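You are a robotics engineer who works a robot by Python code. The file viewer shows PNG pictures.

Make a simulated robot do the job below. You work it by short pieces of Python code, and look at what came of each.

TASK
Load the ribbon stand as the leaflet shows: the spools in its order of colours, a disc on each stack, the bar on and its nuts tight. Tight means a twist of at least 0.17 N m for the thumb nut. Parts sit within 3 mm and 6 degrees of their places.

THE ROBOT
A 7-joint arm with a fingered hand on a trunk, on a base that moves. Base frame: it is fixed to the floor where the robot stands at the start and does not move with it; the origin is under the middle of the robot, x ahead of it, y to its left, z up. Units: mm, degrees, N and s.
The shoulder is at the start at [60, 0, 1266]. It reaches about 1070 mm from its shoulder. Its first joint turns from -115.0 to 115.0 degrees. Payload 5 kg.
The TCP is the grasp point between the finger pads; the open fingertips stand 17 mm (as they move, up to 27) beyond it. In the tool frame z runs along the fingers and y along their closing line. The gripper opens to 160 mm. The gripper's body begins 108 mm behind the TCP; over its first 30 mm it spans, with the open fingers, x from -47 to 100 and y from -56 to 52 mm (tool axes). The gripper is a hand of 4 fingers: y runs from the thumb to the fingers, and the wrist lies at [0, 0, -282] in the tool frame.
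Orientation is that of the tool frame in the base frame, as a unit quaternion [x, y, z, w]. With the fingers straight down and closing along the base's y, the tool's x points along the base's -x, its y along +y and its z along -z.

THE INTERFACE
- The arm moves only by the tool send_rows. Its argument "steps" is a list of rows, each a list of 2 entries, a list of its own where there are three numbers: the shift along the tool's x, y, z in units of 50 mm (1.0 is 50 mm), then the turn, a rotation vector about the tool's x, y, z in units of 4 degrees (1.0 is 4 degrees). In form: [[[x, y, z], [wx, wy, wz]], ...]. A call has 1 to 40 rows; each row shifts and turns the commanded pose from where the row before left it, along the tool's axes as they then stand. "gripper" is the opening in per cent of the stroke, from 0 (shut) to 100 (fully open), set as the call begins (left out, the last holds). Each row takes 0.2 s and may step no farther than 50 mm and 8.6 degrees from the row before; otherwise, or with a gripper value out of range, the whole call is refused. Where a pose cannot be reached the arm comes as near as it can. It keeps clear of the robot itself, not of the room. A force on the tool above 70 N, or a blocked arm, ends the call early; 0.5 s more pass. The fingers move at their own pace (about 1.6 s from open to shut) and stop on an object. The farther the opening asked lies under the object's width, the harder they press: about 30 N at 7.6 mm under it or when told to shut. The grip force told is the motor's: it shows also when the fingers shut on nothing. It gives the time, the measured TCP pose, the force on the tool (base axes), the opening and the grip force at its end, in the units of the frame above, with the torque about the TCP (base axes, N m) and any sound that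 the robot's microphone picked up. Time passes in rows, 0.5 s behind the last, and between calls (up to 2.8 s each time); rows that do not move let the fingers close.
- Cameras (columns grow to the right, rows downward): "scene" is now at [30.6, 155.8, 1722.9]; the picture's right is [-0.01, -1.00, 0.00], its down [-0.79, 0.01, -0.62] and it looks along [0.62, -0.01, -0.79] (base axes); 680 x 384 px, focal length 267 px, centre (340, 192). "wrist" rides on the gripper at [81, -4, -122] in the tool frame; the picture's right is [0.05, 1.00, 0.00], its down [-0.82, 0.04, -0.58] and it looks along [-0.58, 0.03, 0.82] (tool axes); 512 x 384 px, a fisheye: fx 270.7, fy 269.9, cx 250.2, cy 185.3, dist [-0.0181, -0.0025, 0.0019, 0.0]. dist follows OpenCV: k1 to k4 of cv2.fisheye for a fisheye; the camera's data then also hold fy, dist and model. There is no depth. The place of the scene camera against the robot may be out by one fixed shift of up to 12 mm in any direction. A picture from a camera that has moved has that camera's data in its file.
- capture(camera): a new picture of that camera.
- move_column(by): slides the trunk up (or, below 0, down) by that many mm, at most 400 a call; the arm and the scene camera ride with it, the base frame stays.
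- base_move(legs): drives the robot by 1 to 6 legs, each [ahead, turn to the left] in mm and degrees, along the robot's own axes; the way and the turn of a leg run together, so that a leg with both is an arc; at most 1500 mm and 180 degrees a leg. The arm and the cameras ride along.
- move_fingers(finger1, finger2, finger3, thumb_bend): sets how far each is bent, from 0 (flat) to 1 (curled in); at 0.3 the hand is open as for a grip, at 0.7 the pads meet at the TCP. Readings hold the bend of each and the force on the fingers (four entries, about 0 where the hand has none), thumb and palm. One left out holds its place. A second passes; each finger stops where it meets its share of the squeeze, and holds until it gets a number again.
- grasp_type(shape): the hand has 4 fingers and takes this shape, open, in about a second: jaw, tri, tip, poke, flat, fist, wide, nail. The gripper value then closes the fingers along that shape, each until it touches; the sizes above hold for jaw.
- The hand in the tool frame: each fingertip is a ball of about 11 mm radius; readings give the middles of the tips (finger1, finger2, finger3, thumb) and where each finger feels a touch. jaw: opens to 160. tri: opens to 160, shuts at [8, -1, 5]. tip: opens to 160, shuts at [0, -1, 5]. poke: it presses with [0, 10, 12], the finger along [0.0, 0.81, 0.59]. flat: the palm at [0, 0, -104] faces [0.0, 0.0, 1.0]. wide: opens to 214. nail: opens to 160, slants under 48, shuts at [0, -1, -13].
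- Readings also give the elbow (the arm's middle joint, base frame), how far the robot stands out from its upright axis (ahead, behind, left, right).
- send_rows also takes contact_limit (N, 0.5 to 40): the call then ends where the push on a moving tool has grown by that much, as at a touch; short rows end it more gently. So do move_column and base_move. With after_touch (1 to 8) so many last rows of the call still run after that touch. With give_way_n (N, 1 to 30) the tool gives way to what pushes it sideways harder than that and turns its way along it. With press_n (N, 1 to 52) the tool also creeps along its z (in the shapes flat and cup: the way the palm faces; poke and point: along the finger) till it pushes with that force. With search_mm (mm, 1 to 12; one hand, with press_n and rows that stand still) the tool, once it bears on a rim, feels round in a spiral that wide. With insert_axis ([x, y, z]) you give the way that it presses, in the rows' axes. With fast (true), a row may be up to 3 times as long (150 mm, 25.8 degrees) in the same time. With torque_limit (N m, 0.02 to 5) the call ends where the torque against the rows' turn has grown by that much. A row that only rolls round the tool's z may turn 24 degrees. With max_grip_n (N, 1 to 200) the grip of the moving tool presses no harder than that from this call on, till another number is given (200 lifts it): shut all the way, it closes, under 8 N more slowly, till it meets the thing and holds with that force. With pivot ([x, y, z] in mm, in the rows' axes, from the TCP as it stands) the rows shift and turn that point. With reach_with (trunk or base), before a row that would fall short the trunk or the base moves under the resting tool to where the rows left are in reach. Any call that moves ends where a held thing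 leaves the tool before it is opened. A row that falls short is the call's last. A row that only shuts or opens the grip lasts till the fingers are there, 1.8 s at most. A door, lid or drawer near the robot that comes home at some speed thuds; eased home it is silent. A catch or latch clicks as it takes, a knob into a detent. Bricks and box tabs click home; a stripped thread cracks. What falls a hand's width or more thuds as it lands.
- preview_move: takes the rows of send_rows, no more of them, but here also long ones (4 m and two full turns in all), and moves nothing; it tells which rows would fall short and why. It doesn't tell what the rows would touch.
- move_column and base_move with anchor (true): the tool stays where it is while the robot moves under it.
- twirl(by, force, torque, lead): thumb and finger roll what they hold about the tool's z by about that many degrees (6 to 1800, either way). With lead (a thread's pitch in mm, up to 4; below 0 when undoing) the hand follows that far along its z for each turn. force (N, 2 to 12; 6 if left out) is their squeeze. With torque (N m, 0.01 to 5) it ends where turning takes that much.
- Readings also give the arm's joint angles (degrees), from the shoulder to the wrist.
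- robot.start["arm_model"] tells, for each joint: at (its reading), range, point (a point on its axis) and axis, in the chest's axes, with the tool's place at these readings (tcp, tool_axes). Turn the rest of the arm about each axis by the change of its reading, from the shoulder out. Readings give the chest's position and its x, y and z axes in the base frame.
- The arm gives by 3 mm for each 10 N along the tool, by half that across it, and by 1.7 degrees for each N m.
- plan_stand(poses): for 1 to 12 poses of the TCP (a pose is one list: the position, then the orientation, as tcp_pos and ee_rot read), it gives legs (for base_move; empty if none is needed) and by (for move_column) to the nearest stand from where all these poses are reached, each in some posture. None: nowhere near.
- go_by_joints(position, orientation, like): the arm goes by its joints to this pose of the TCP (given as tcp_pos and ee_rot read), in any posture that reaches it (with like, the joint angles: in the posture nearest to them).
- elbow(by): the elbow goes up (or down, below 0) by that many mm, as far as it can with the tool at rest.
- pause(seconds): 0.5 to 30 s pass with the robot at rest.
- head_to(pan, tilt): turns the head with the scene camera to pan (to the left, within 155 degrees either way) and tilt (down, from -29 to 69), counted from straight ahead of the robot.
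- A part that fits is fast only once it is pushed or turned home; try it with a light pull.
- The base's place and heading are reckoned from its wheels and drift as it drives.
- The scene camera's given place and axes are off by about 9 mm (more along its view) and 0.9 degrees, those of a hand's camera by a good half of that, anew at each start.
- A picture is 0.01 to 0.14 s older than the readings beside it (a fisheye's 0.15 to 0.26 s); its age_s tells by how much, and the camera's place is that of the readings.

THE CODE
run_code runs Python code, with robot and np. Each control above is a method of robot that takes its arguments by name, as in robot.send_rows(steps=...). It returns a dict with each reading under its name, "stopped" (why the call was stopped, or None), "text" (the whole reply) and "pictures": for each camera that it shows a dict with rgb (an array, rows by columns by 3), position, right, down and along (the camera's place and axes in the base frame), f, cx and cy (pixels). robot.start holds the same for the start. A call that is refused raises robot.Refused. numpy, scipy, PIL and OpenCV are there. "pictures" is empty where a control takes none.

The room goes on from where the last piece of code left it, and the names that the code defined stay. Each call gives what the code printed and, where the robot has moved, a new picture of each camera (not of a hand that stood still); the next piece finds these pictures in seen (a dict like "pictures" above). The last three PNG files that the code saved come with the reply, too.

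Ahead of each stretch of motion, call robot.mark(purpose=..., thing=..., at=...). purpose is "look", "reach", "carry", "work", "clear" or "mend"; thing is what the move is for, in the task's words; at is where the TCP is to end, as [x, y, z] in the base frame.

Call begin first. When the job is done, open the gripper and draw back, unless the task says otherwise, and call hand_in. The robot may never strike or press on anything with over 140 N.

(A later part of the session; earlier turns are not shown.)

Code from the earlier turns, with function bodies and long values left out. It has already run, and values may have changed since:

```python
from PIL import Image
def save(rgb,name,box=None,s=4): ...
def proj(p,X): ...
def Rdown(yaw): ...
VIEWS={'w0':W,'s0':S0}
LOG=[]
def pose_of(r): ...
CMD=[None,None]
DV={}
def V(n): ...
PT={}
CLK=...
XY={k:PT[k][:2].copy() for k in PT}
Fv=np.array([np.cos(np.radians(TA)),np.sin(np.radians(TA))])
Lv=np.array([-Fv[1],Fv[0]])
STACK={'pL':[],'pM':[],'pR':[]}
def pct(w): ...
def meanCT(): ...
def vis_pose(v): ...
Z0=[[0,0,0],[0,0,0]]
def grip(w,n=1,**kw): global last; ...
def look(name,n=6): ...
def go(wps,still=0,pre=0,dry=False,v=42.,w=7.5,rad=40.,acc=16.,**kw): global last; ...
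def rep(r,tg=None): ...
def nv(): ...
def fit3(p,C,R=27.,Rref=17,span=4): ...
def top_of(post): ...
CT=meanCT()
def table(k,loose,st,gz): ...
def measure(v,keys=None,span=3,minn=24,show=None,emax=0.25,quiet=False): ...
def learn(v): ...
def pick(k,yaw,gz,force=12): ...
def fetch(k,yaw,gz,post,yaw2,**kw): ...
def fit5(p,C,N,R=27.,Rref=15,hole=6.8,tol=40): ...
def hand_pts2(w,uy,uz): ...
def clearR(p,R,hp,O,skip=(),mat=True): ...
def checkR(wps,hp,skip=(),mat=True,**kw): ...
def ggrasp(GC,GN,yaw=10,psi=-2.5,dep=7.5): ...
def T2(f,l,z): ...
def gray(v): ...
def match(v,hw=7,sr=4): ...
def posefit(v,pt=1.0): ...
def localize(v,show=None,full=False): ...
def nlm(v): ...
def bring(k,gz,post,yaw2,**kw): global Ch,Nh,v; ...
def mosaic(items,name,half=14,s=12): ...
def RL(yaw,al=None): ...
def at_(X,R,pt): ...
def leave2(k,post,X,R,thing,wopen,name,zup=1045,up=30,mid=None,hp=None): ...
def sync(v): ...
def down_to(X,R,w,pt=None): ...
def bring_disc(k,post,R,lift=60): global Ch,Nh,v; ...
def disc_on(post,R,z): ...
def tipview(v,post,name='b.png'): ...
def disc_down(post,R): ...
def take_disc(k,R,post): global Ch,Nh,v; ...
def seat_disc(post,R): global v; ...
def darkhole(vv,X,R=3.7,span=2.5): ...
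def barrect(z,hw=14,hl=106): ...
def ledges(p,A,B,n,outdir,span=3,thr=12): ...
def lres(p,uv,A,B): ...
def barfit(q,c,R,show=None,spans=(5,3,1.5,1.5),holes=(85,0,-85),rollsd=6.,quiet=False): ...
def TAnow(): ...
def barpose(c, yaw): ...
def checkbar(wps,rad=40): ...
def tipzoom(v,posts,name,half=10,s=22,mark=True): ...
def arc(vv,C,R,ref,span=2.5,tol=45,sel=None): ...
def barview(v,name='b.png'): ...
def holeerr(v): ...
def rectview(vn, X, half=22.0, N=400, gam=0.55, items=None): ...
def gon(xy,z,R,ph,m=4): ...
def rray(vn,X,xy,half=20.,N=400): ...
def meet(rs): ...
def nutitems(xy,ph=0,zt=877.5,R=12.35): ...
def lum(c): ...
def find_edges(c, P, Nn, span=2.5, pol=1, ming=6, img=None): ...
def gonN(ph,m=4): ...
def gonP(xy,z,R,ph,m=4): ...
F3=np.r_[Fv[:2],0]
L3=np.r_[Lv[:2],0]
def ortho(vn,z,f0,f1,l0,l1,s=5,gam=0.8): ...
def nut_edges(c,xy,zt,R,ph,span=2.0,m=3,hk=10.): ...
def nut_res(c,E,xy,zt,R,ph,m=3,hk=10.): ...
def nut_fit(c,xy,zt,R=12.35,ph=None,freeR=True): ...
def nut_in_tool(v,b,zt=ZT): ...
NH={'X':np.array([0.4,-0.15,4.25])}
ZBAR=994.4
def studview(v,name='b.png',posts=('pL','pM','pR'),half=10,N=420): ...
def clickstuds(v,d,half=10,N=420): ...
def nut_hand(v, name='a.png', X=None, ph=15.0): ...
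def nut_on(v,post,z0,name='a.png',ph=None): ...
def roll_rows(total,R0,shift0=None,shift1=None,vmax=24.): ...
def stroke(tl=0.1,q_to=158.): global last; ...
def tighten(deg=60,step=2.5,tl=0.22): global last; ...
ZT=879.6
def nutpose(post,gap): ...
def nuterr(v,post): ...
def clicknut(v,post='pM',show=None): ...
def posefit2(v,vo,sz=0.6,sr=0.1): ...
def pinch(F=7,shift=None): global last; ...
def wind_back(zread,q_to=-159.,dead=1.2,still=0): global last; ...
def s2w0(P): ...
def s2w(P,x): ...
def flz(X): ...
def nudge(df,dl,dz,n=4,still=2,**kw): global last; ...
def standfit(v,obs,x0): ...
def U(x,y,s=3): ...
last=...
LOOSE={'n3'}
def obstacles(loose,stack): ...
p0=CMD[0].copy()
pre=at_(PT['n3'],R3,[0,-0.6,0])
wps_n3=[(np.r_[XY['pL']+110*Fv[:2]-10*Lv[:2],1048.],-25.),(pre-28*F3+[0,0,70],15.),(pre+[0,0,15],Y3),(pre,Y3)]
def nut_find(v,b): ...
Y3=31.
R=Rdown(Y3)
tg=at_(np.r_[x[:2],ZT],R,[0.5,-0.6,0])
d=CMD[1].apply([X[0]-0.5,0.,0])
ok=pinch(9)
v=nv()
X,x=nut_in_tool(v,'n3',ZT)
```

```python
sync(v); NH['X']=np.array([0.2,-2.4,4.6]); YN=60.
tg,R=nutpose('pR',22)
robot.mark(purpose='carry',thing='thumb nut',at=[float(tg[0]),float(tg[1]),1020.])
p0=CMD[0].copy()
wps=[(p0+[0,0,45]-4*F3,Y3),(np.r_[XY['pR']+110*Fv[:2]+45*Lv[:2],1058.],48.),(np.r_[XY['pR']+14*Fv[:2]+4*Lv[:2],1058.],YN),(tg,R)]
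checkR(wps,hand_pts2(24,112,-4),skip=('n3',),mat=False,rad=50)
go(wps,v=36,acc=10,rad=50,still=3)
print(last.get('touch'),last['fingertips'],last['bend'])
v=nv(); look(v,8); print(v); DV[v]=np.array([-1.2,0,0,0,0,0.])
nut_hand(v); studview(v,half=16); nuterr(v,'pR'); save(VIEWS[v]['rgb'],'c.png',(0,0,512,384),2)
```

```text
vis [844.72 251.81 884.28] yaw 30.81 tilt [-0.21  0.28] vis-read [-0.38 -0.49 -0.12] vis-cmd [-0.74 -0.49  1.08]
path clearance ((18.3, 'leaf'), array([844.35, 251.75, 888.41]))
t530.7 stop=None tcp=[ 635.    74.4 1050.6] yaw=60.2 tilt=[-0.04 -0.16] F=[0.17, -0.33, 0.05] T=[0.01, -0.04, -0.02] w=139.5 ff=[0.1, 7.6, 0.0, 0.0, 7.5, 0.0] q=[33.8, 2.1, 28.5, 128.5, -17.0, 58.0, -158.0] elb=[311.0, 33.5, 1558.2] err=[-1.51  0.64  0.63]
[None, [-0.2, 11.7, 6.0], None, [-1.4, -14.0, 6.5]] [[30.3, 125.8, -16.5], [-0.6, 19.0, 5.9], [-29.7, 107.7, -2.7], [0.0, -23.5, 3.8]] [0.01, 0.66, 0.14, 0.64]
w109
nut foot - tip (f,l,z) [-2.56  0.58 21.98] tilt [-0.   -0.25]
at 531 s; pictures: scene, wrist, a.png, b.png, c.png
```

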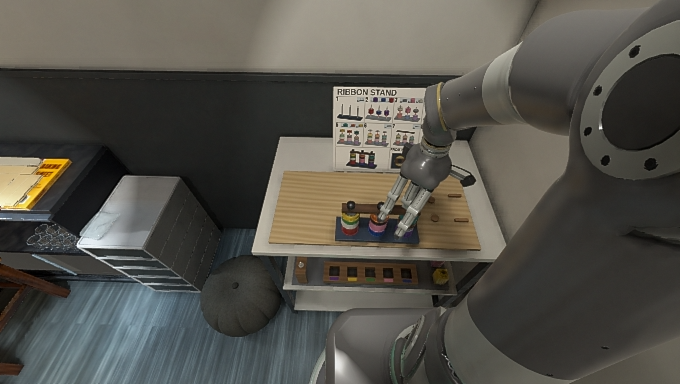

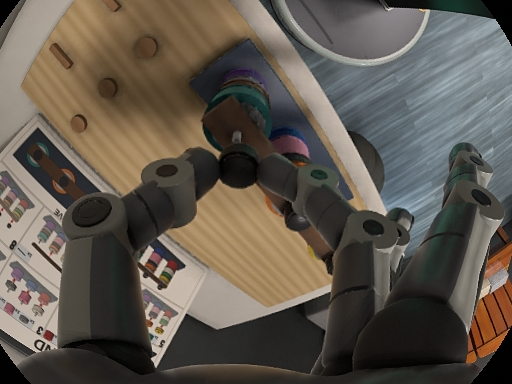

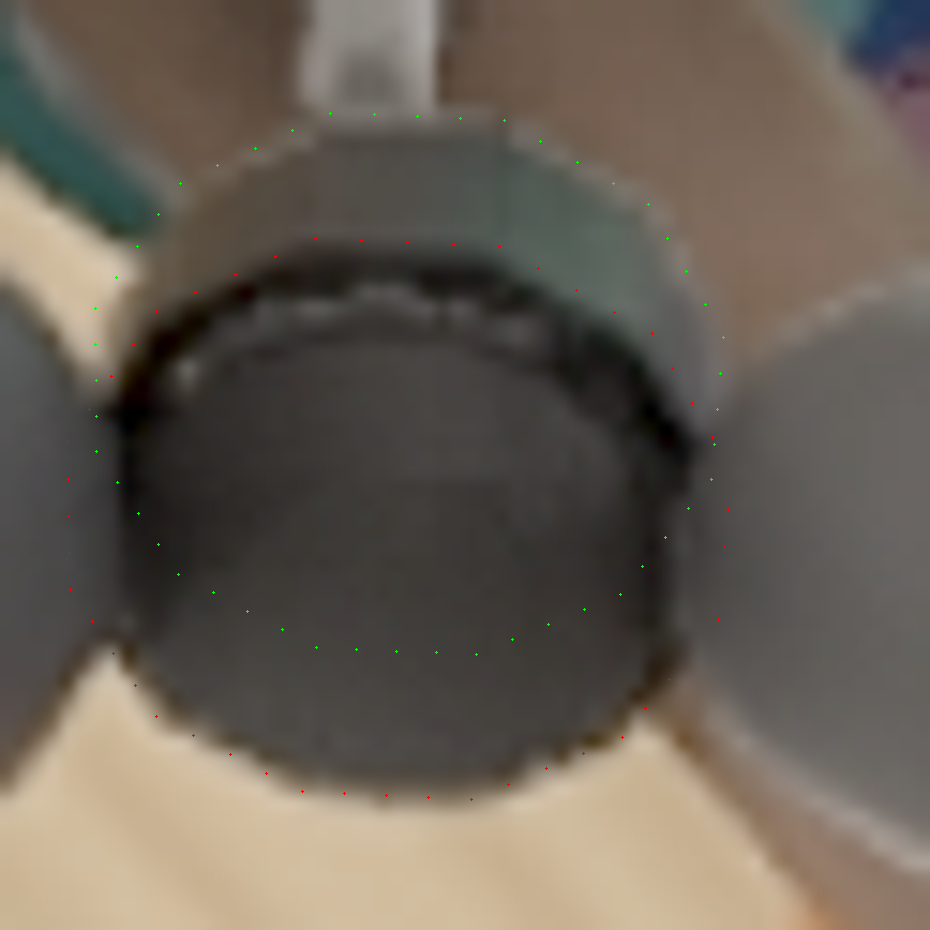

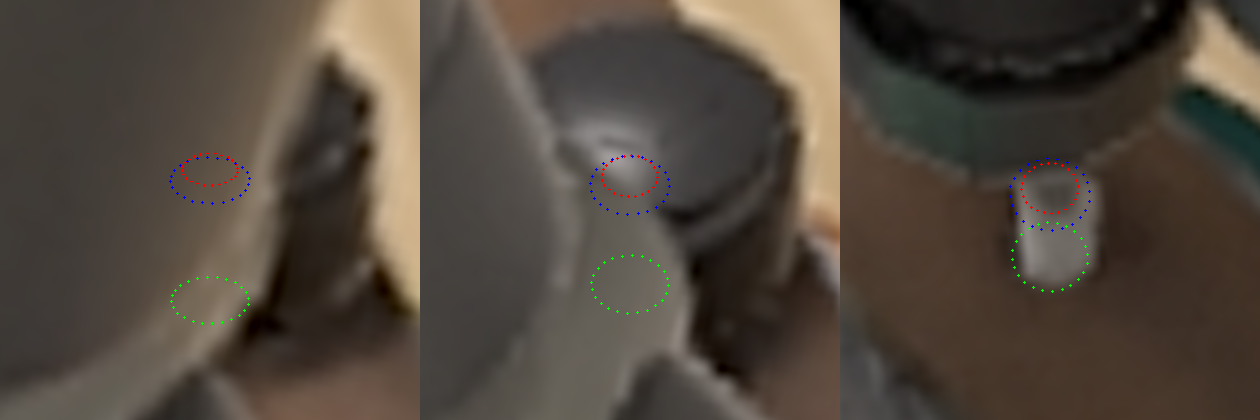

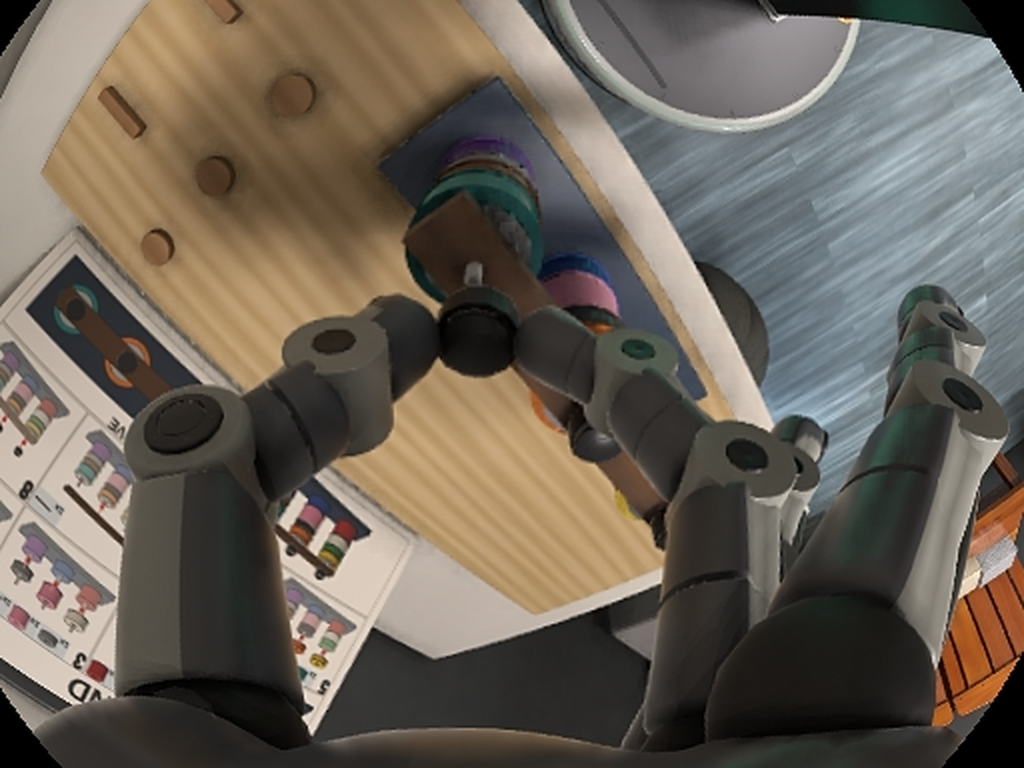

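```python
NH['X']=np.array([0.0,-2.35,4.6])
o,e=rray(v,np.r_[XY['pR'],1003.],(219,187),16,420); CLK[v,'pR',2]=proj(V(v),o+100*e)[0]
DV['ref']=DV[v].copy(); posefit2(v,'ref'); nuterr(v,'pR'); vref=v
sync(v)
tg,R=nutpose('pR',4.0)
go([(tg,R)],v=5,acc=3,still=3,contact_limit=2)
vo=v; v=nv(); look(v,8); print(v); DV[v]=DV[vo].copy(); nuterr(v,'pR')
fR,lR=XY['pR']@Fv[:2],XY['pR']@Lv[:2]
def barend(vn): return ortho(vn,ZBAR,fR-22,fR+22,lR-32,lR+12,s=12)
Image.fromarray(np.hstack([barend(vo),barend(v)])).save('a.png'); studview(v,posts=('pR',),half=12,N=600)
```

```text
DV [-1.78  0.33 -0.    0.    0.01  0.  ]
nut foot - tip (f,l,z) [-3.02  1.2  21.97] tilt [-0.01 -0.25]
vis [ 633.28   74.33 1049.94] yaw 60.13 tilt [-0.01 -0.25] vis-read [-1.72 -0.07 -0.66] vis-cmd [-3.23  0.57 -0.03]
t532.7 stop=None tcp=[ 637.6   72.6 1032.9] yaw=60.2 tilt=[-0.04 -0.16] F=[-0.27, 0.14, -0.18] T=[0.01, -0.08, 0.01] w=139.5 ff=[0.0, 7.6, 0.0, 0.1, 7.5, 0.0] q=[33.4, 4.6, 28.4, 129.1, -17.7, 54.7, -155.6] elb=[328.2, 27.4, 1552.5] err=[ 1.14 -0.96  0.93]
w110
nut foot - tip (f,l,z) [-0.61 -0.67  4.78] tilt [-0.03 -0.19]
at 533 s; pictures: scene, wrist, a.png, b.png
```

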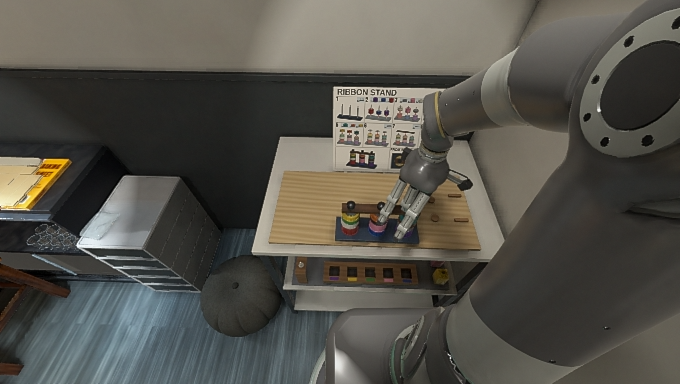

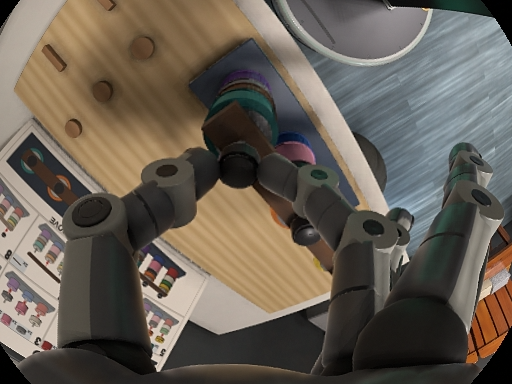

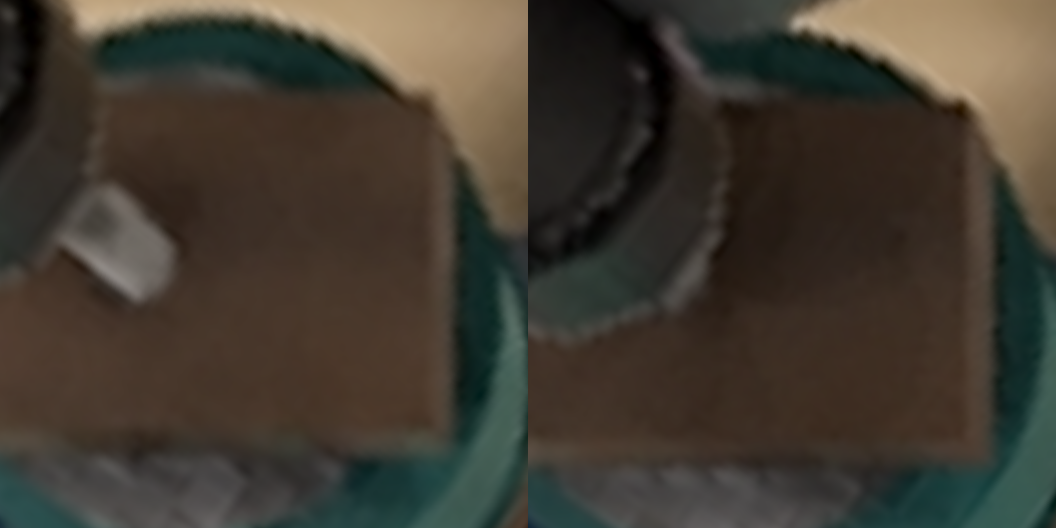

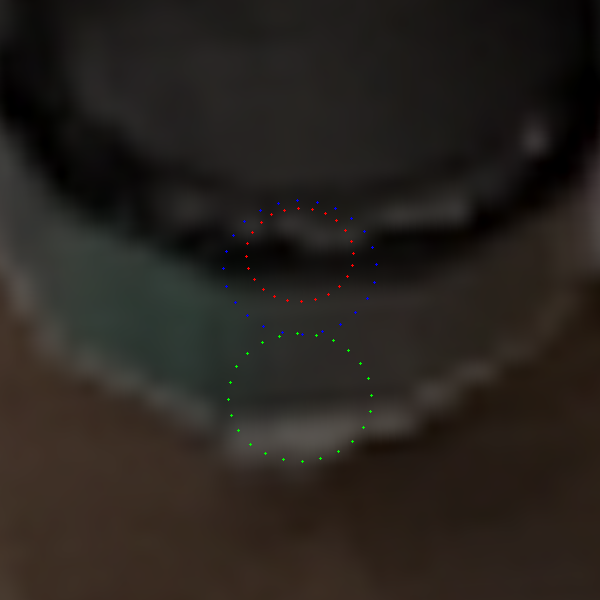

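```python
DV[v][:3]+=0.75*F3+0.46*L3; nuterr(v,'pR'); sync(v)
t1,R=nutpose('pR',1.0); t2,R=nutpose('pR',-11)
go([(t1,R),(t2,R)],v=1.5,acc=1.5,rad=0.3,still=2,contact_limit=2.5)
print(last.get('touch'))
if pose_of(last)[0][2]<1024:
    robot.mark(purpose='work',thing='thumb nut',at=[float(XY['pR'][0]),float(XY['pR'][1]),1015.])
    last=robot.send_rows(steps=[Z0]*4,press_n=2.5); LOG.append(last); rep(last); print(last.get('touch'),last['bend'])
vo=v; v=nv(); look(v,8); print(v); DV[v]=DV[vo].copy(); nuterr(v,'pR'); nut_hand(v); Image.fromarray(np.hstack([barend(vref),barend(v)])).save('b.png')
```

```text
nut foot - tip (f,l,z) [ 0.14 -0.21  4.78] tilt [-0.03 -0.19]
vis [ 636.64   73.44 1032.75] yaw 60.06 tilt [-0.03 -0.19] vis-read [-0.96  0.84 -0.15] vis-cmd [ 0.18 -0.12  0.78]
t535.2 stop=stopped in row 10: the force on the tool changed by as much  tcp=[ 639.5   72.  1020.5] yaw=60.1 tilt=[ 0.11 -0.2 ] F=[-1.4, -1.8, 0.9] T=[-0.01, -0.05, -0.01] w=139.0 ff=[0.0, 8.8, 0.0, 0.1, 8.3, 0.0] q=[33.1, 5.9, 28.2, 129.8, -18.1, 52.4, -154.0] elb=[336.3, 24.3, 1552.6] err=[ 3.04 -1.56  3.53]
[None, [1.3, 10.5, 5.6], None, [0.3, -14.1, 6.3]]
t536.2 stop=None tcp=[ 639.7   72.  1020.2] yaw=60.1 tilt=[ 0.11 -0.2 ] F=[-1.96, -1.45, 1.57] T=[-0.02, -0.04, -0.03] w=138.6 ff=[0.1, 9.1, 0.1, 0.1, 8.1, 0.1] q=[33.1, 6.0, 28.2, 129.8, -18.1, 52.4, -153.9] elb=[338.6, 25.4, 1552.2]
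[None, [1.0, 12.0, 5.7], None, [0.5, -13.6, 4.6]] [0.01, 0.66, 0.14, 0.64]
w111
nut foot - tip (f,l,z) [ 2.   -0.83 -8.2 ] tilt [ 0.08 -0.25]
at 536 s; pictures: scene, wrist, a.png, b.png
```

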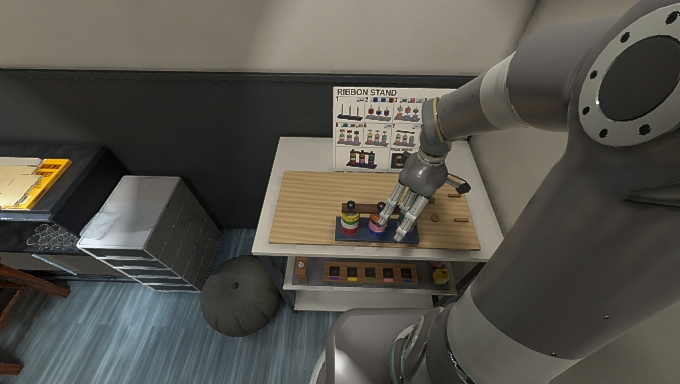

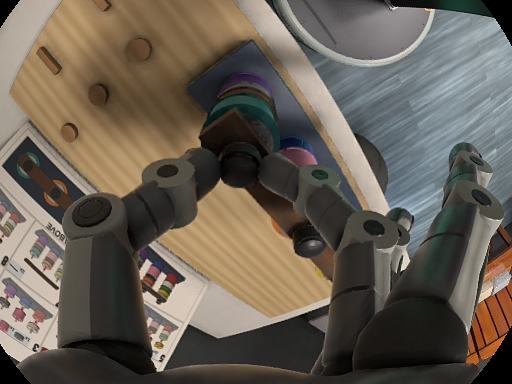

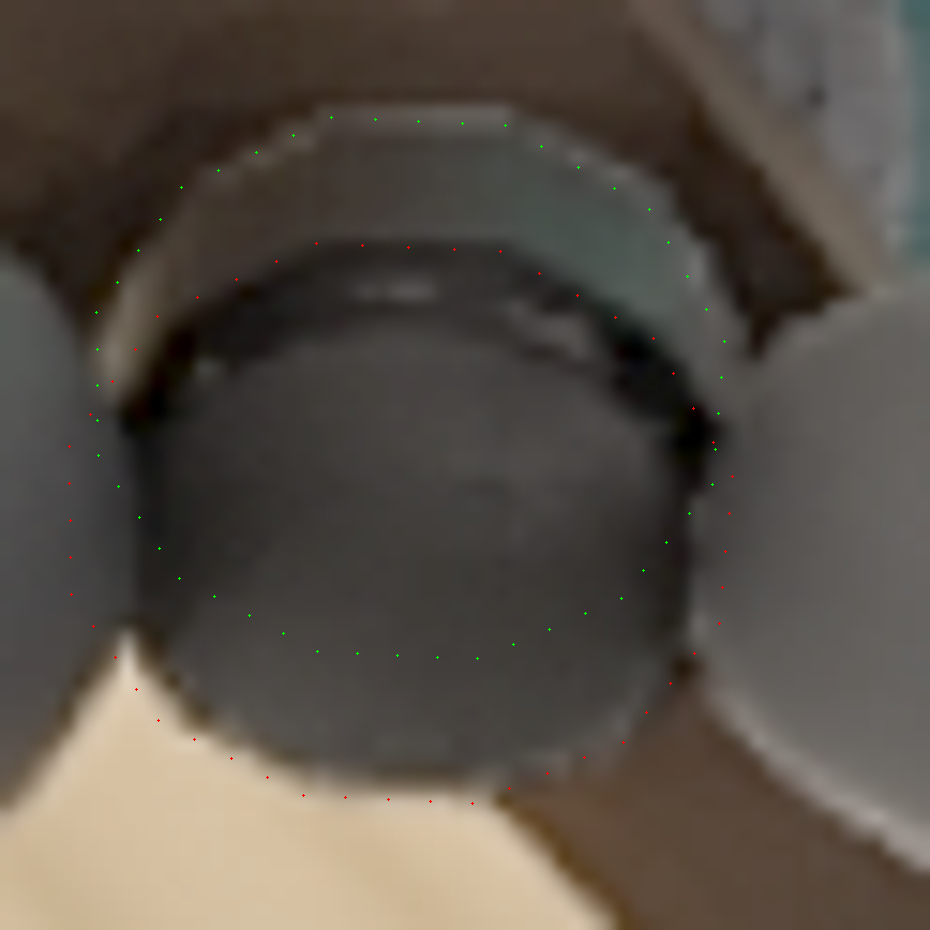

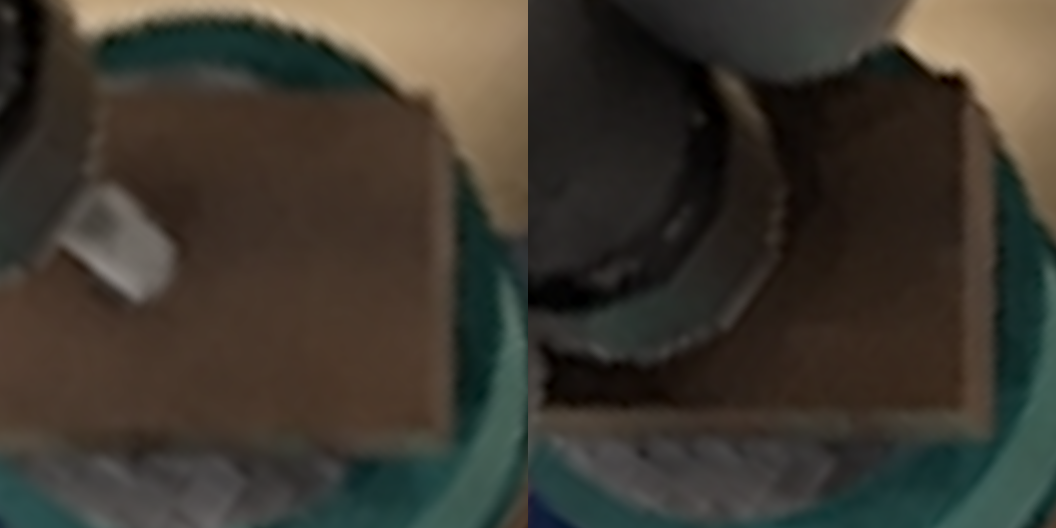

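```python
R=pose_of(last)[1]
last=robot.send_rows(steps=roll_rows(159-last['joint angles'][6],R),give_way_n=1.5,press_n=1.5,torque_limit=0.1,pivot=[-0.3,-1.1,0]); LOG.append(last); rep(last); print(last.get('touch'),last['stopped'])
def wind_back2(dz=0.,sh=(0,0),q_to=-158.,still=2):
    global last
    p,R=pose_of(last)
    last=robot.send_rows(steps=[Z0]+roll_rows(q_to-last['joint angles'][6],R,shift0=np.r_[sh[0],sh[1],max(dz,0)],shift1=np.array([0,0,min(dz,0)]))+[Z0]*still,gripper=pct(30),torque_limit=0.15); LOG.append(last); rep(last)
    if last['stopped']: print('STOPPED',last['stopped'])
    return not last['stopped']
if not last['stopped']:
    sh=pose_of(last)[1].apply([-0.3,-1.1,0])
    wind_back2(-1.0,sh[:2])
    vo=v; v=nv(); look(v,6); print(v); DV[v]=np.array([-2.,0.5,0,0,0,0]); print(vis_pose(v)[0]); nut_hand(v,X=np.array([0.5,-0.9,vis_pose(v)[0][2]-1014.7])); Image.fromarray(np.hstack([barend(vref),barend(v)])).save('b.png')
```

```text
t541.2 stop=None tcp=[ 638.9   71.5 1019.2] yaw=106.8 tilt=[0.37 0.3 ] F=[-0.6, -0.7, 0.8] T=[0.0, -0.04, -0.01] w=138.7 ff=[0.0, 8.5, 0.0, 0.0, 7.8, 0.0] q=[8.2, 5.2, 1.7, 130.1, -13.5, 51.8, 154.7] elb=[337.9, 39.2, 1555.2]
[None, [0.5, 10.6, 5.9], None, [-1.1, -12.6, 5.8]] None
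t545.8 stop=None tcp=[ 639.9   72.3 1018. ] yaw=60.1 tilt=[0.04 0.16] F=[-0.17, -0.39, 0.07] T=[0.0, -0.01, -0.03] w=30.2 ff=[0.1, 0.0, 0.0, 0.1, 0.0, 0.1] q=[25.3, 6.0, 19.7, 129.8, -16.2, 51.8, -155.7] elb=[338.7, 30.2, 1550.8]
w112
[ 637.87   72.93 1017.61]
at 546 s; pictures: scene, wrist, a.png, b.png
```

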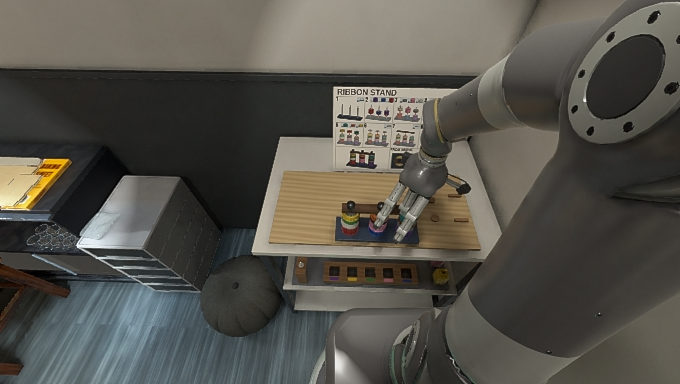

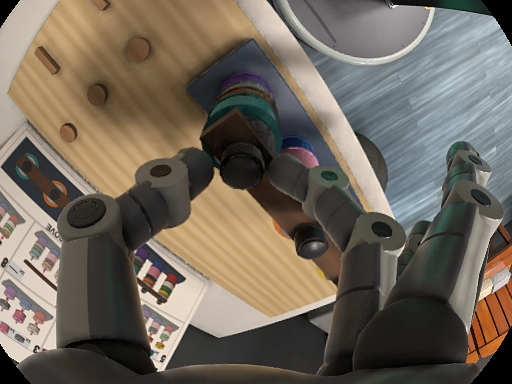

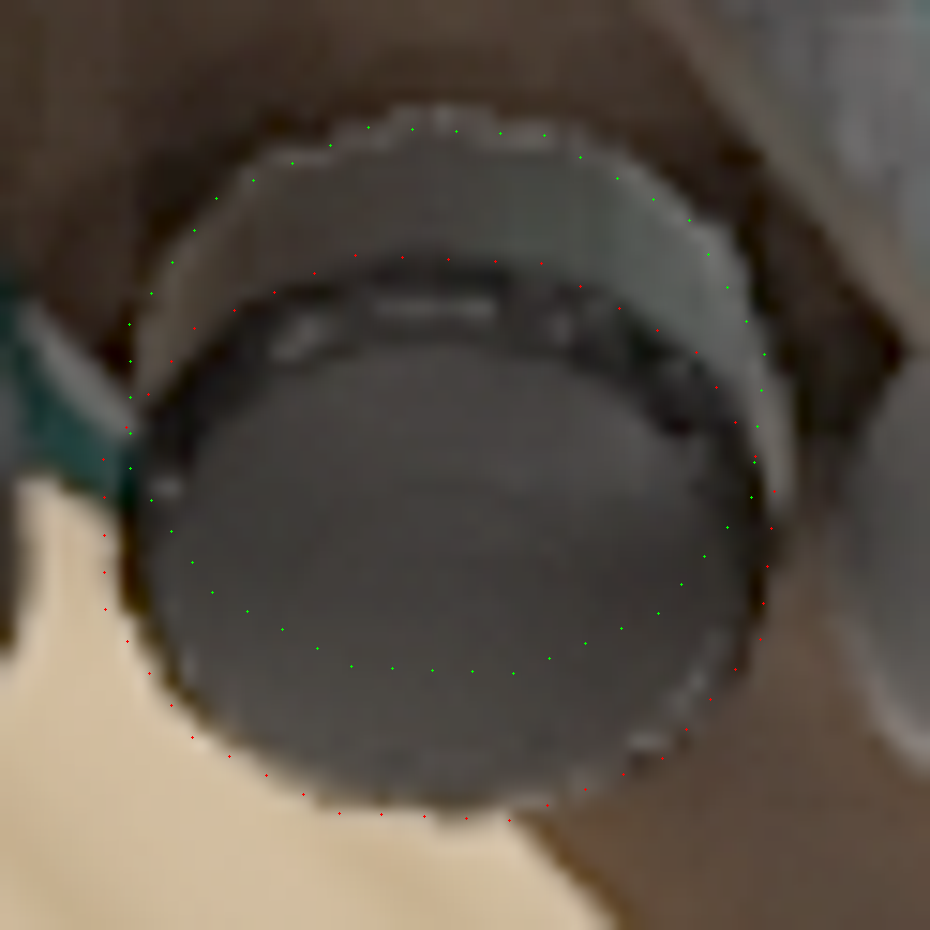

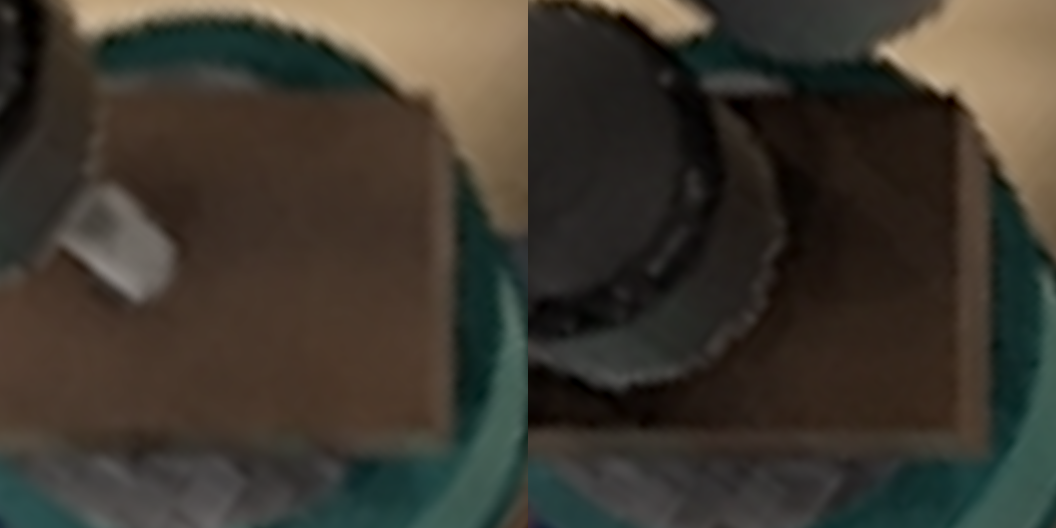

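```python
def zest():
    # mean of the two independent readings of the hand's height
    p=robot.capture(camera='wrist')['pictures']['wrist']; t,R=pose_of(last)
    return 0.5*(t[2]+p['position'][2]-R.apply(CT[0])[2])
for i,ztar in enumerate((1016.6,1015.8,1015.4)):
    if not pinch(): print('bad pinch'); break
    if stroke(): break
    z=zest(); dz=ztar-z; dz=float(np.clip(dz,-1.0,2.0)) if abs(dz)>0.4 else 0.; print('z %.1f dz %.1f'%(z,dz))
    if not wind_back2(dz,still=2 if i==2 else 0): break
vo=v; v=nv(); look(v,6); print(v); DV[v]=np.array([-2.,0.5,0,0,0,0]); print(vis_pose(v)[0]); nut_hand(v,X=np.array([0.5,-0.9,vis_pose(v)[0][2]-1012.1])); Image.fromarray(np.hstack([barend(vo),barend(v)])).save('b.png')
```

```text
pinch [639.7, 72.4, 1017.8] [0.0, 6.0, 0.0, 0.0, 4.9, 0.1] [None, [0.4, 11.8, 6.7], None, [-0.8, -12.6, 3.1]] [0.05, 0.65, 0.1, 0.64] [-0.89, 0.36, -0.06] [0.02, 0.05, -0.02]
t553.1 stop=None tcp=[ 638.5   72.9 1017.2] yaw=104.2 tilt=[-0.04  0.32] F=[-0.4, 0.4, -0.2] T=[0.01, -0.01, 0.03] w=132.4 ff=[0.1, 5.9, 0.1, 0.0, 5.4, 0.0] q=[1.9, 5.6, -4.8, 129.9, -12.6, 51.9, 156.6] elb=[338.1, 45.3, 1551.2]
[None, [-0.6, 11.8, 6.1], None, [0.5, -12.9, 4.1]] None
z 1017.5 dz -0.9
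t557.7 stop=None tcp=[ 639.7   70.8 1016.3] yaw=59.1 tilt=[-0.06  0.1 ] F=[-1.2, 0.2, -0.6] T=[0.04, -0.02, 0.04] w=29.8 ff=[0.0, 0.0, 0.0, 0.1, 0.1, 0.1] q=[20.6, 6.1, 14.8, 129.7, -15.7, 51.9, -155.1] elb=[339.3, 35.7, 1555.6]
pinch [639.6, 70.9, 1016.4] [0.0, 6.2, 0.1, 0.0, 5.1, 0.0] [None, [-0.1, 12.3, 6.3], None, [0.0, -11.5, 3.9]] [0.08, 0.65, 0.09, 0.64] [-0.85, 0.5, -0.06] [-0.02, -0.02, 0.02]
t564.9 stop=None tcp=[ 639.4   70.8 1016.2] yaw=103.6 tilt=[ 0.09 -0.07] F=[-0.4, -0.5, 1.2] T=[-0.01, 0.0, 0.05] w=131.6 ff=[0.0, 6.1, 0.1, 0.0, 5.3, 0.0] q=[-2.2, 5.8, -8.8, 129.9, -12.5, 51.7, 157.2] elb=[334.4, 47.9, 1551.3]
[None, [-0.3, 12.5, 5.1], None, [1.1, -13.7, 4.4]] None
z 1016.3 dz -0.5
t569.4 stop=None tcp=[ 640.3   73.2 1016. ] yaw=59.3 tilt=[0.2  0.11] F=[-0.8, -0.3, 0.7] T=[0.0, -0.03, -0.04] w=27.9 ff=[0.0, 0.0, 0.0, 0.0, 0.1, 0.0] q=[17.5, 5.9, 11.7, 129.9, -15.1, 51.5, -155.8] elb=[341.3, 33.8, 1553.0]
pinch [640.2, 73.2, 1015.8] [0.1, 7.1, 0.0, 0.0, 6.0, 0.0] [None, [0.0, 12.2, 6.8], None, [-0.4, -12.1, 3.8]] [0.08, 0.65, 0.08, 0.65] [-0.54, 0.54, 0.15] [0.05, -0.01, 0.01]
t576.6 stop=None tcp=[ 639.5   71.8 1015.6] yaw=103.4 tilt=[-0.18  0.14] F=[-0.5, 2.2, 0.2] T=[-0.01, -0.01, 0.04] w=130.7 ff=[0.0, 6.4, 0.0, 0.1, 6.1, 0.1] q=[-4.7, 6.0, -11.5, 129.9, -11.8, 51.8, 156.9] elb=[338.3, 47.6, 1552.9]
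[None, [-0.3, 11.9, 6.7], None, [1.4, -12.2, 4.4]] None
z 1015.9 dz -0.5
t581.5 stop=None tcp=[ 639.5   71.4 1016.1] yaw=58.8 tilt=[0.14 0.21] F=[-0.02, 0.08, 0.25] T=[0.01, -0.01, 0.0] w=29.5 ff=[0.0, 0.0, 0.0, 0.0, 0.0, 0.0] q=[15.8, 5.7, 9.8, 130.0, -14.8, 51.5, -155.5] elb=[337.4, 35.4, 1551.2]
w113
[ 636.89   71.95 1015.54]
at 582 s; pictures: scene, wrist, a.png, b.png
```

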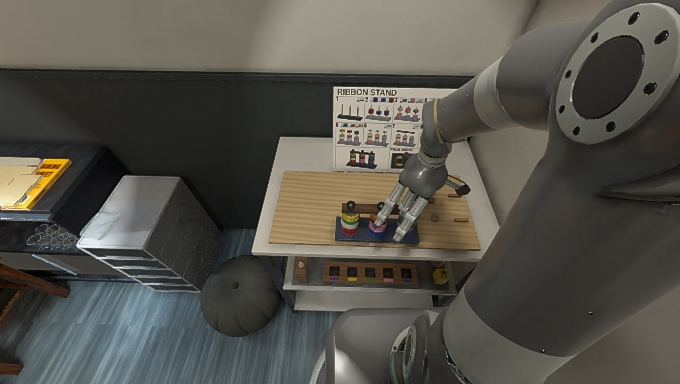

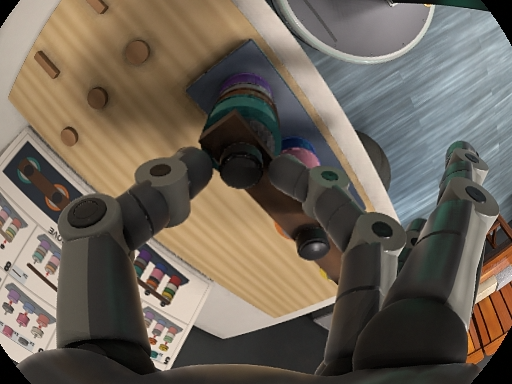

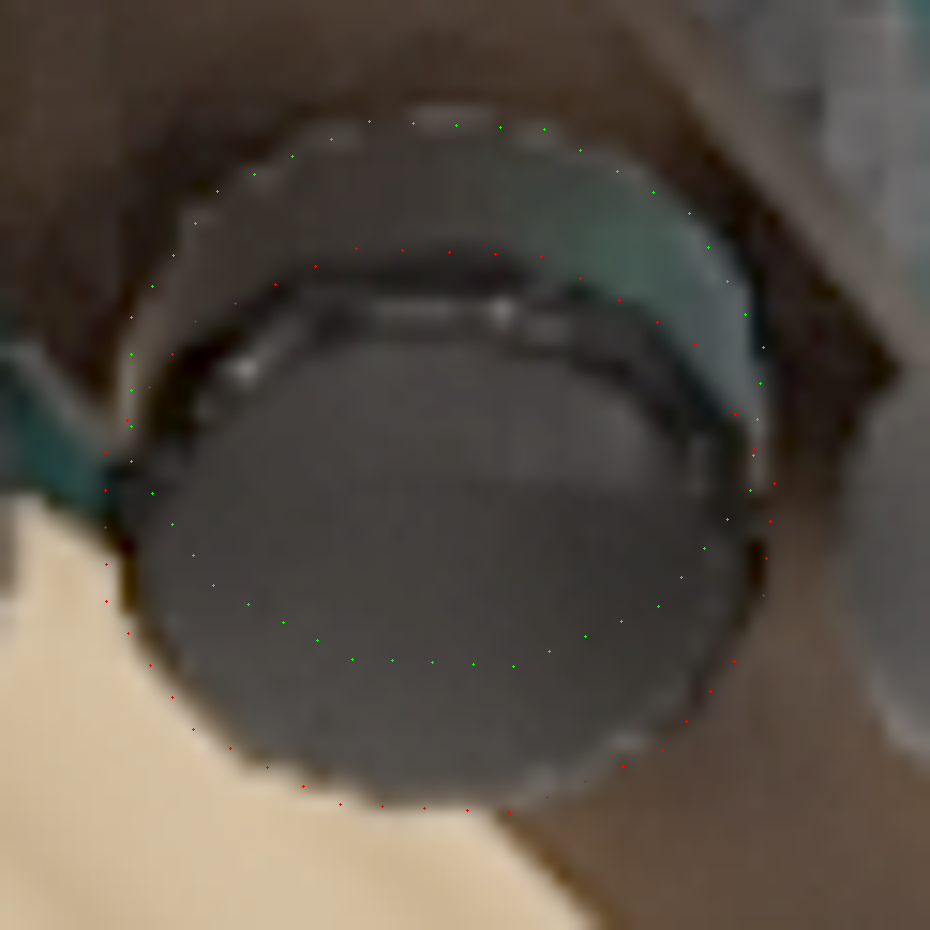

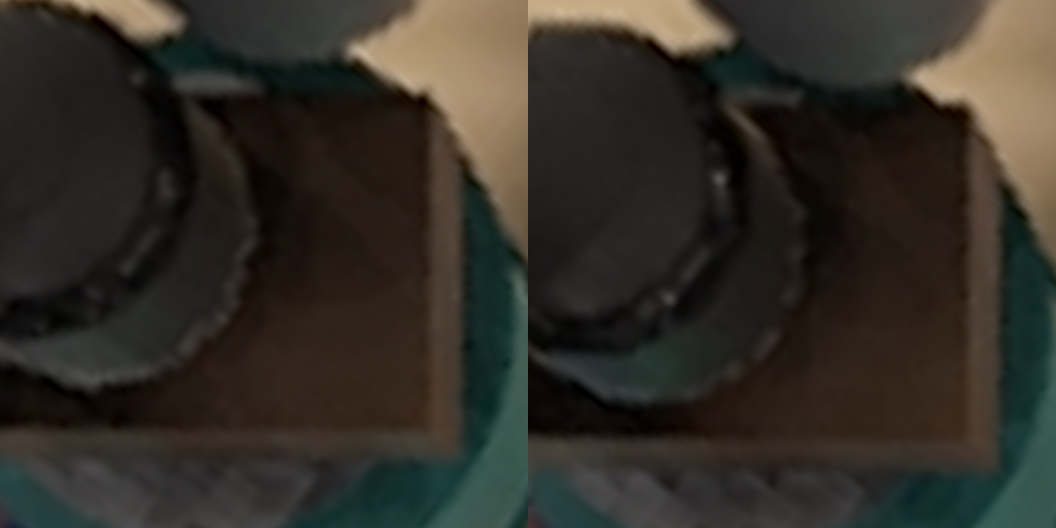

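```python
if pinch(18):
    n=int((157-last['joint angles'][6])/8)
    last=robot.send_rows(steps=[[[0,0,0],[0,0,2.]]]*n,give_way_n=3,torque_limit=0.12); LOG.append(last); rep(last); print(last.get('touch'),last['bend'],last['stopped'])
vo=v; v=nv(); look(v,6); print(v); DV[v]=np.zeros(6); print(zest()); nut_hand(v,X=np.array([0.5,-0.9,zest()-1011.5]))
```

```text
pinch [639.0, 71.5, 1015.9] [0.1, 15.0, 0.1, 0.1, 15.4, 0.0] [None, [0.0, 12.3, 5.7], None, [0.7, -13.6, 4.3]] [0.01, 0.66, 0.07, 0.65] [0.47, -0.15, 0.04] [0.0, 0.0, 0.03]
t591.4 stop=stopped in row 35: the torque grew by the amount asked; the  tcp=[ 640.1   70.9 1016. ] yaw=146.8 tilt=[0.21 0.3 ] F=[0.0, 0.0, 0.9] T=[0.04, -0.03, 0.13] w=136.9 ff=[0.0, 16.0, 0.0, 0.0, 15.5, 0.0] q=[-3.0, 5.9, -9.9, 129.9, -11.7, 51.5, 113.4] elb=[336.3, 47.6, 1550.6]
[None, [0.2, 11.9, 5.9], None, [-0.6, -12.5, 4.7]] [0.0, 0.66, 0.07, 0.65] stopped in row 35: the torque grew by the amount asked; the commanded pose is now the measured one
w114
1015.376790621248
at 591 s; pictures: scene, wrist, a.png
```

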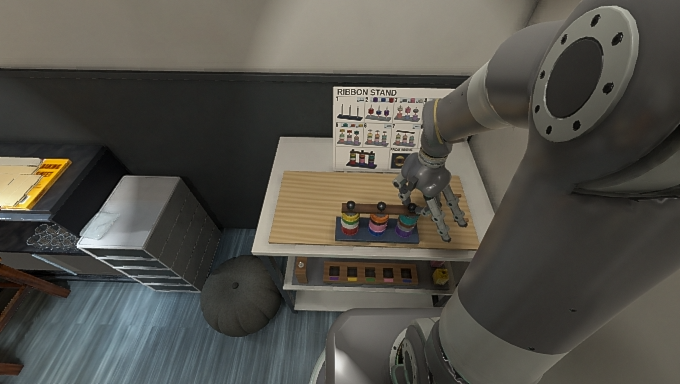

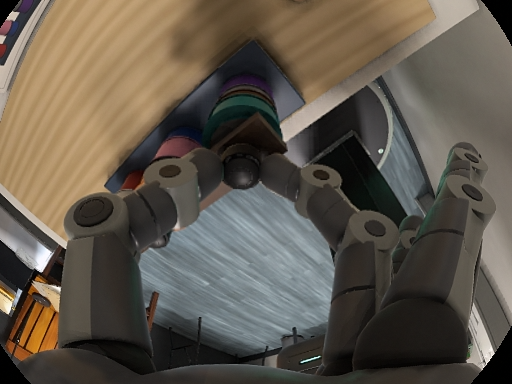

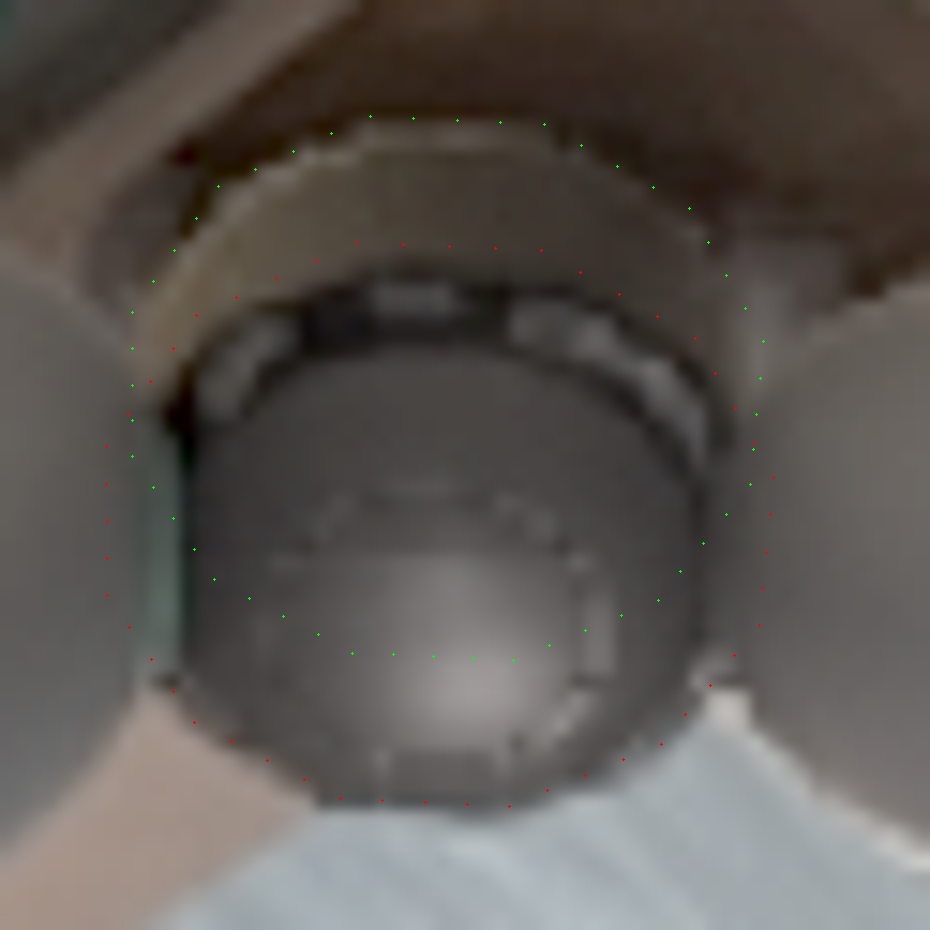

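```python
T=[]
grip(0,3,max_grip_n=30); T.append(last['wrist_torque'][2]); t=last.get('touch'); print(t)
last=robot.pause(seconds=0.5); T.append(last['wrist_torque'][2]); print(T,last['finger forces'])
ff=last['finger forces']
if min(ff[1],ff[4])>15 and t[1][2]<10 and t[3][2]<10:
    tighten(48,1.5,float(np.clip(0.26-np.mean(T),0.12,0.25)))
    T=[]
    for i in range(2):
        last=robot.pause(seconds=0.5); T.append(last['wrist_torque'][2])
    print(T,last['finger forces'],last.get('touch'),last['mean force'])
vo=v; v=nv(); look(v,6); print(v); DV[v]=np.zeros(6); print(zest()); nut_hand(v,X=np.array([0.5,-0.9,zest()-1011.5]))
```

```text
t592.5 stop=None tcp=[ 640.3   71.2 1016.1] yaw=146.8 tilt=[0.21 0.3 ] F=[0.54, -0.57, 0.28] T=[0.03, -0.03, 0.12] w=20.7 ff=[0.0, 26.5, 0.0, 0.0, 26.8, 0.0] q=[-3.0, 5.9, -9.9, 129.9, -11.7, 51.5, 113.4] elb=[336.3, 47.6, 1550.6]
[[30.0, 106.9, -2.9], [0.1, 20.0, 6.2], [-30.0, 103.9, -0.8], [-0.3, -21.1, 2.1]] ['chest axes: [[0.9784, 0.2066, -0.0001], [-0.2066, 0.9784, 0.0], [0.0001, 0.0001, 1.0]]', 'head pan, tilt: [-0.5, 51.9]']
[None, [0.2, 13.3, 6.1], None, [-0.2, -12.3, 5.0]]
[0.12, 0.14] [0.1, 26.4, 0.0, 0.0, 26.9, 0.0]
t596.7 stop=stopped in row 8: the torque grew by the amount asked; the c tcp=[ 643.    70.3 1016.3] yaw=137.2 tilt=[0.32 0.49] F=[0.6, -1.9, 0.7] T=[0.09, -0.09, 0.23] w=20.9 ff=[0.0, 28.2, 0.1, 0.1, 26.4, 0.0] q=[-3.5, 6.0, -10.7, 129.8, -11.2, 51.5, 122.5] elb=[336.3, 47.6, 1550.6]
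turned 9.6 [None, [-1.2, 14.3, 6.4], None, [-1.0, -12.1, 6.1]] [[29.5, 94.5, 4.9], [0.1, 20.0, 6.2], [-29.8, 95.0, 3.9], [-0.3, -21.1, 2.1]] stopped in row 8: the torque grew by the amount asked; the commanded pose is now the measured one
[0.22, 0.23] [0.1, 28.2, 0.0, 0.0, 26.4, 0.0] [None, [-0.6, 13.1, 6.1], None, [-1.5, -12.2, 6.1]] [1.37, -1.68, 0.64]
w115
1015.6502006132279
at 598 s; pictures: scene, wrist, a.png
```

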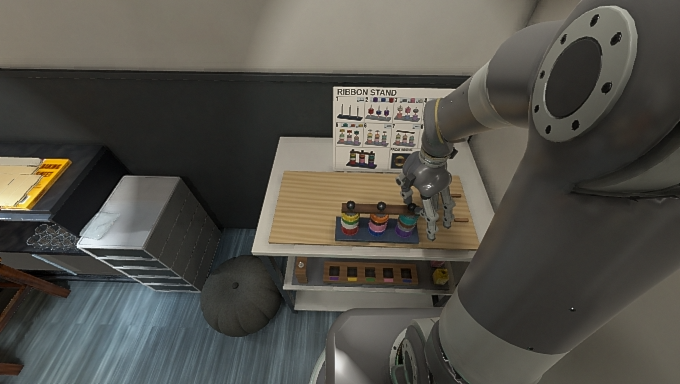

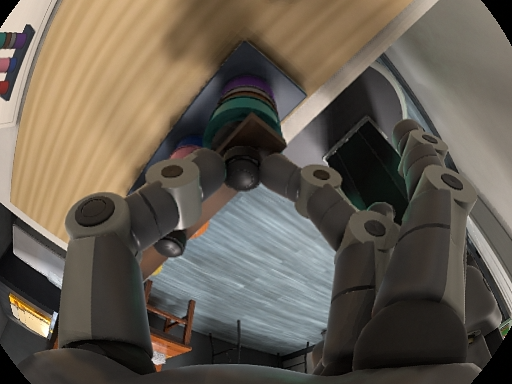

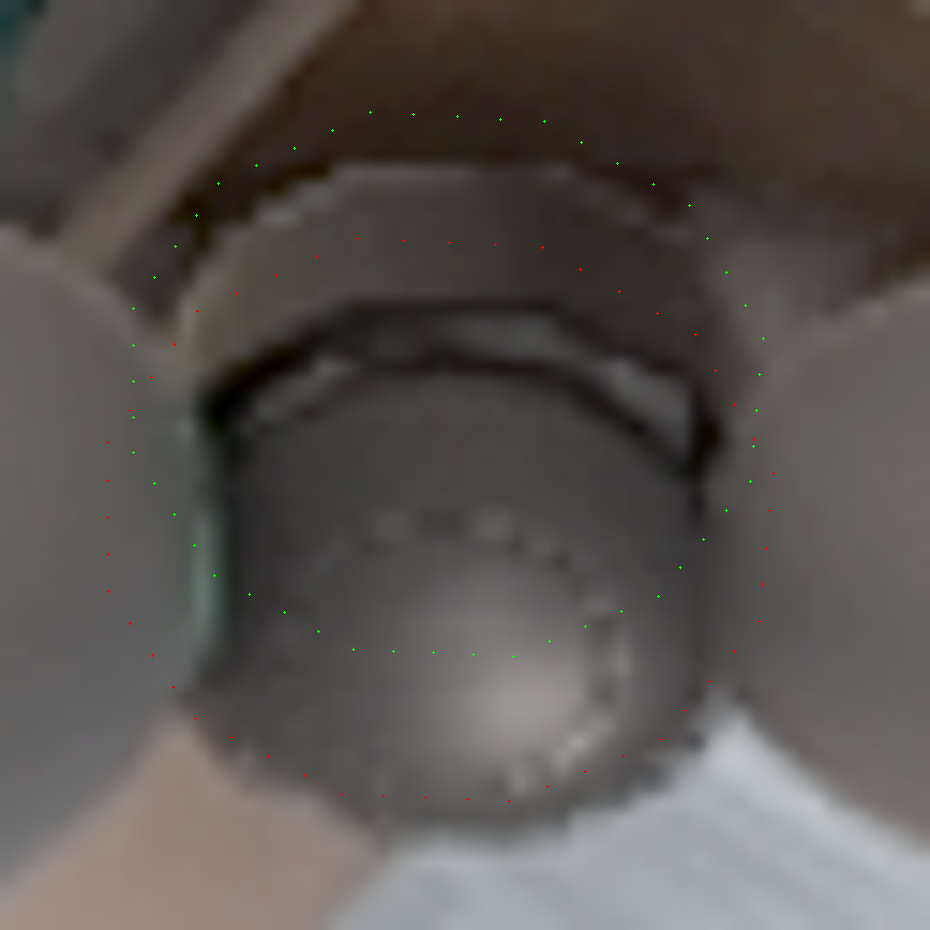

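```python
CMD[0],CMD[1]=pose_of(last); p0=CMD[0].copy()
robot.mark(purpose='clear',thing='thumb nut',at=[float(x) for x in p0+[0,0,32]])
go([(p0+[0,0,32],CMD[1])],pre=1,gripper=pct(36),acc=14)
YT=-66.; R=Rdown(YT); tg=at_(np.r_[XY['pM'],0],R,[0.5,-0.9,0]); tg[2]=1040.
robot.mark(purpose='reach',thing='thumb nut',at=[float(tg[0]),float(tg[1]),1012.8])
mid=(CMD[0]+tg)/2; mid[2]=1049.
go([(mid,-144.),(tg,R)],w=8.4,still=3)
v=nv(); look(v,8); print(v); DV[v]=np.zeros(6); studview(v,half=16); save(VIEWS[v]['rgb'],'a.png',(0,0,512,384),2)
```

```text
t599.9 stop=None tcp=[ 641.7   70.5 1049. ] yaw=136.7 tilt=[0.13 0.32] F=[-0.5, 0.1, -0.1] T=[0.02, 0.0, 0.05] w=35.9 ff=[0.0, 0.0, 0.1, 0.0, 0.1, 0.0] q=[-3.9, 2.7, -10.8, 127.8, -14.2, 57.7, 122.2] elb=[318.7, 43.9, 1558.1] err=[-1.3  0.2  0.7]
t604.9 stop=None tcp=[ 623.7  157.  1039.4] yaw=-66.3 tilt=[-0.06 -0.1 ] F=[0.56, -0.01, -0.2] T=[0.01, 0.03, 0.05] w=35.9 ff=[0.0, 0.0, 0.1, 0.0, 0.0, 0.0] q=[-5.7, 3.9, 1.0, 127.9, -15.1, 56.4, -19.9] elb=[323.5, 53.8, 1554.0] err=[-2.06  0.8  -0.6 ]
w116
at 605 s; pictures: scene, wrist, b.png, a.png
```

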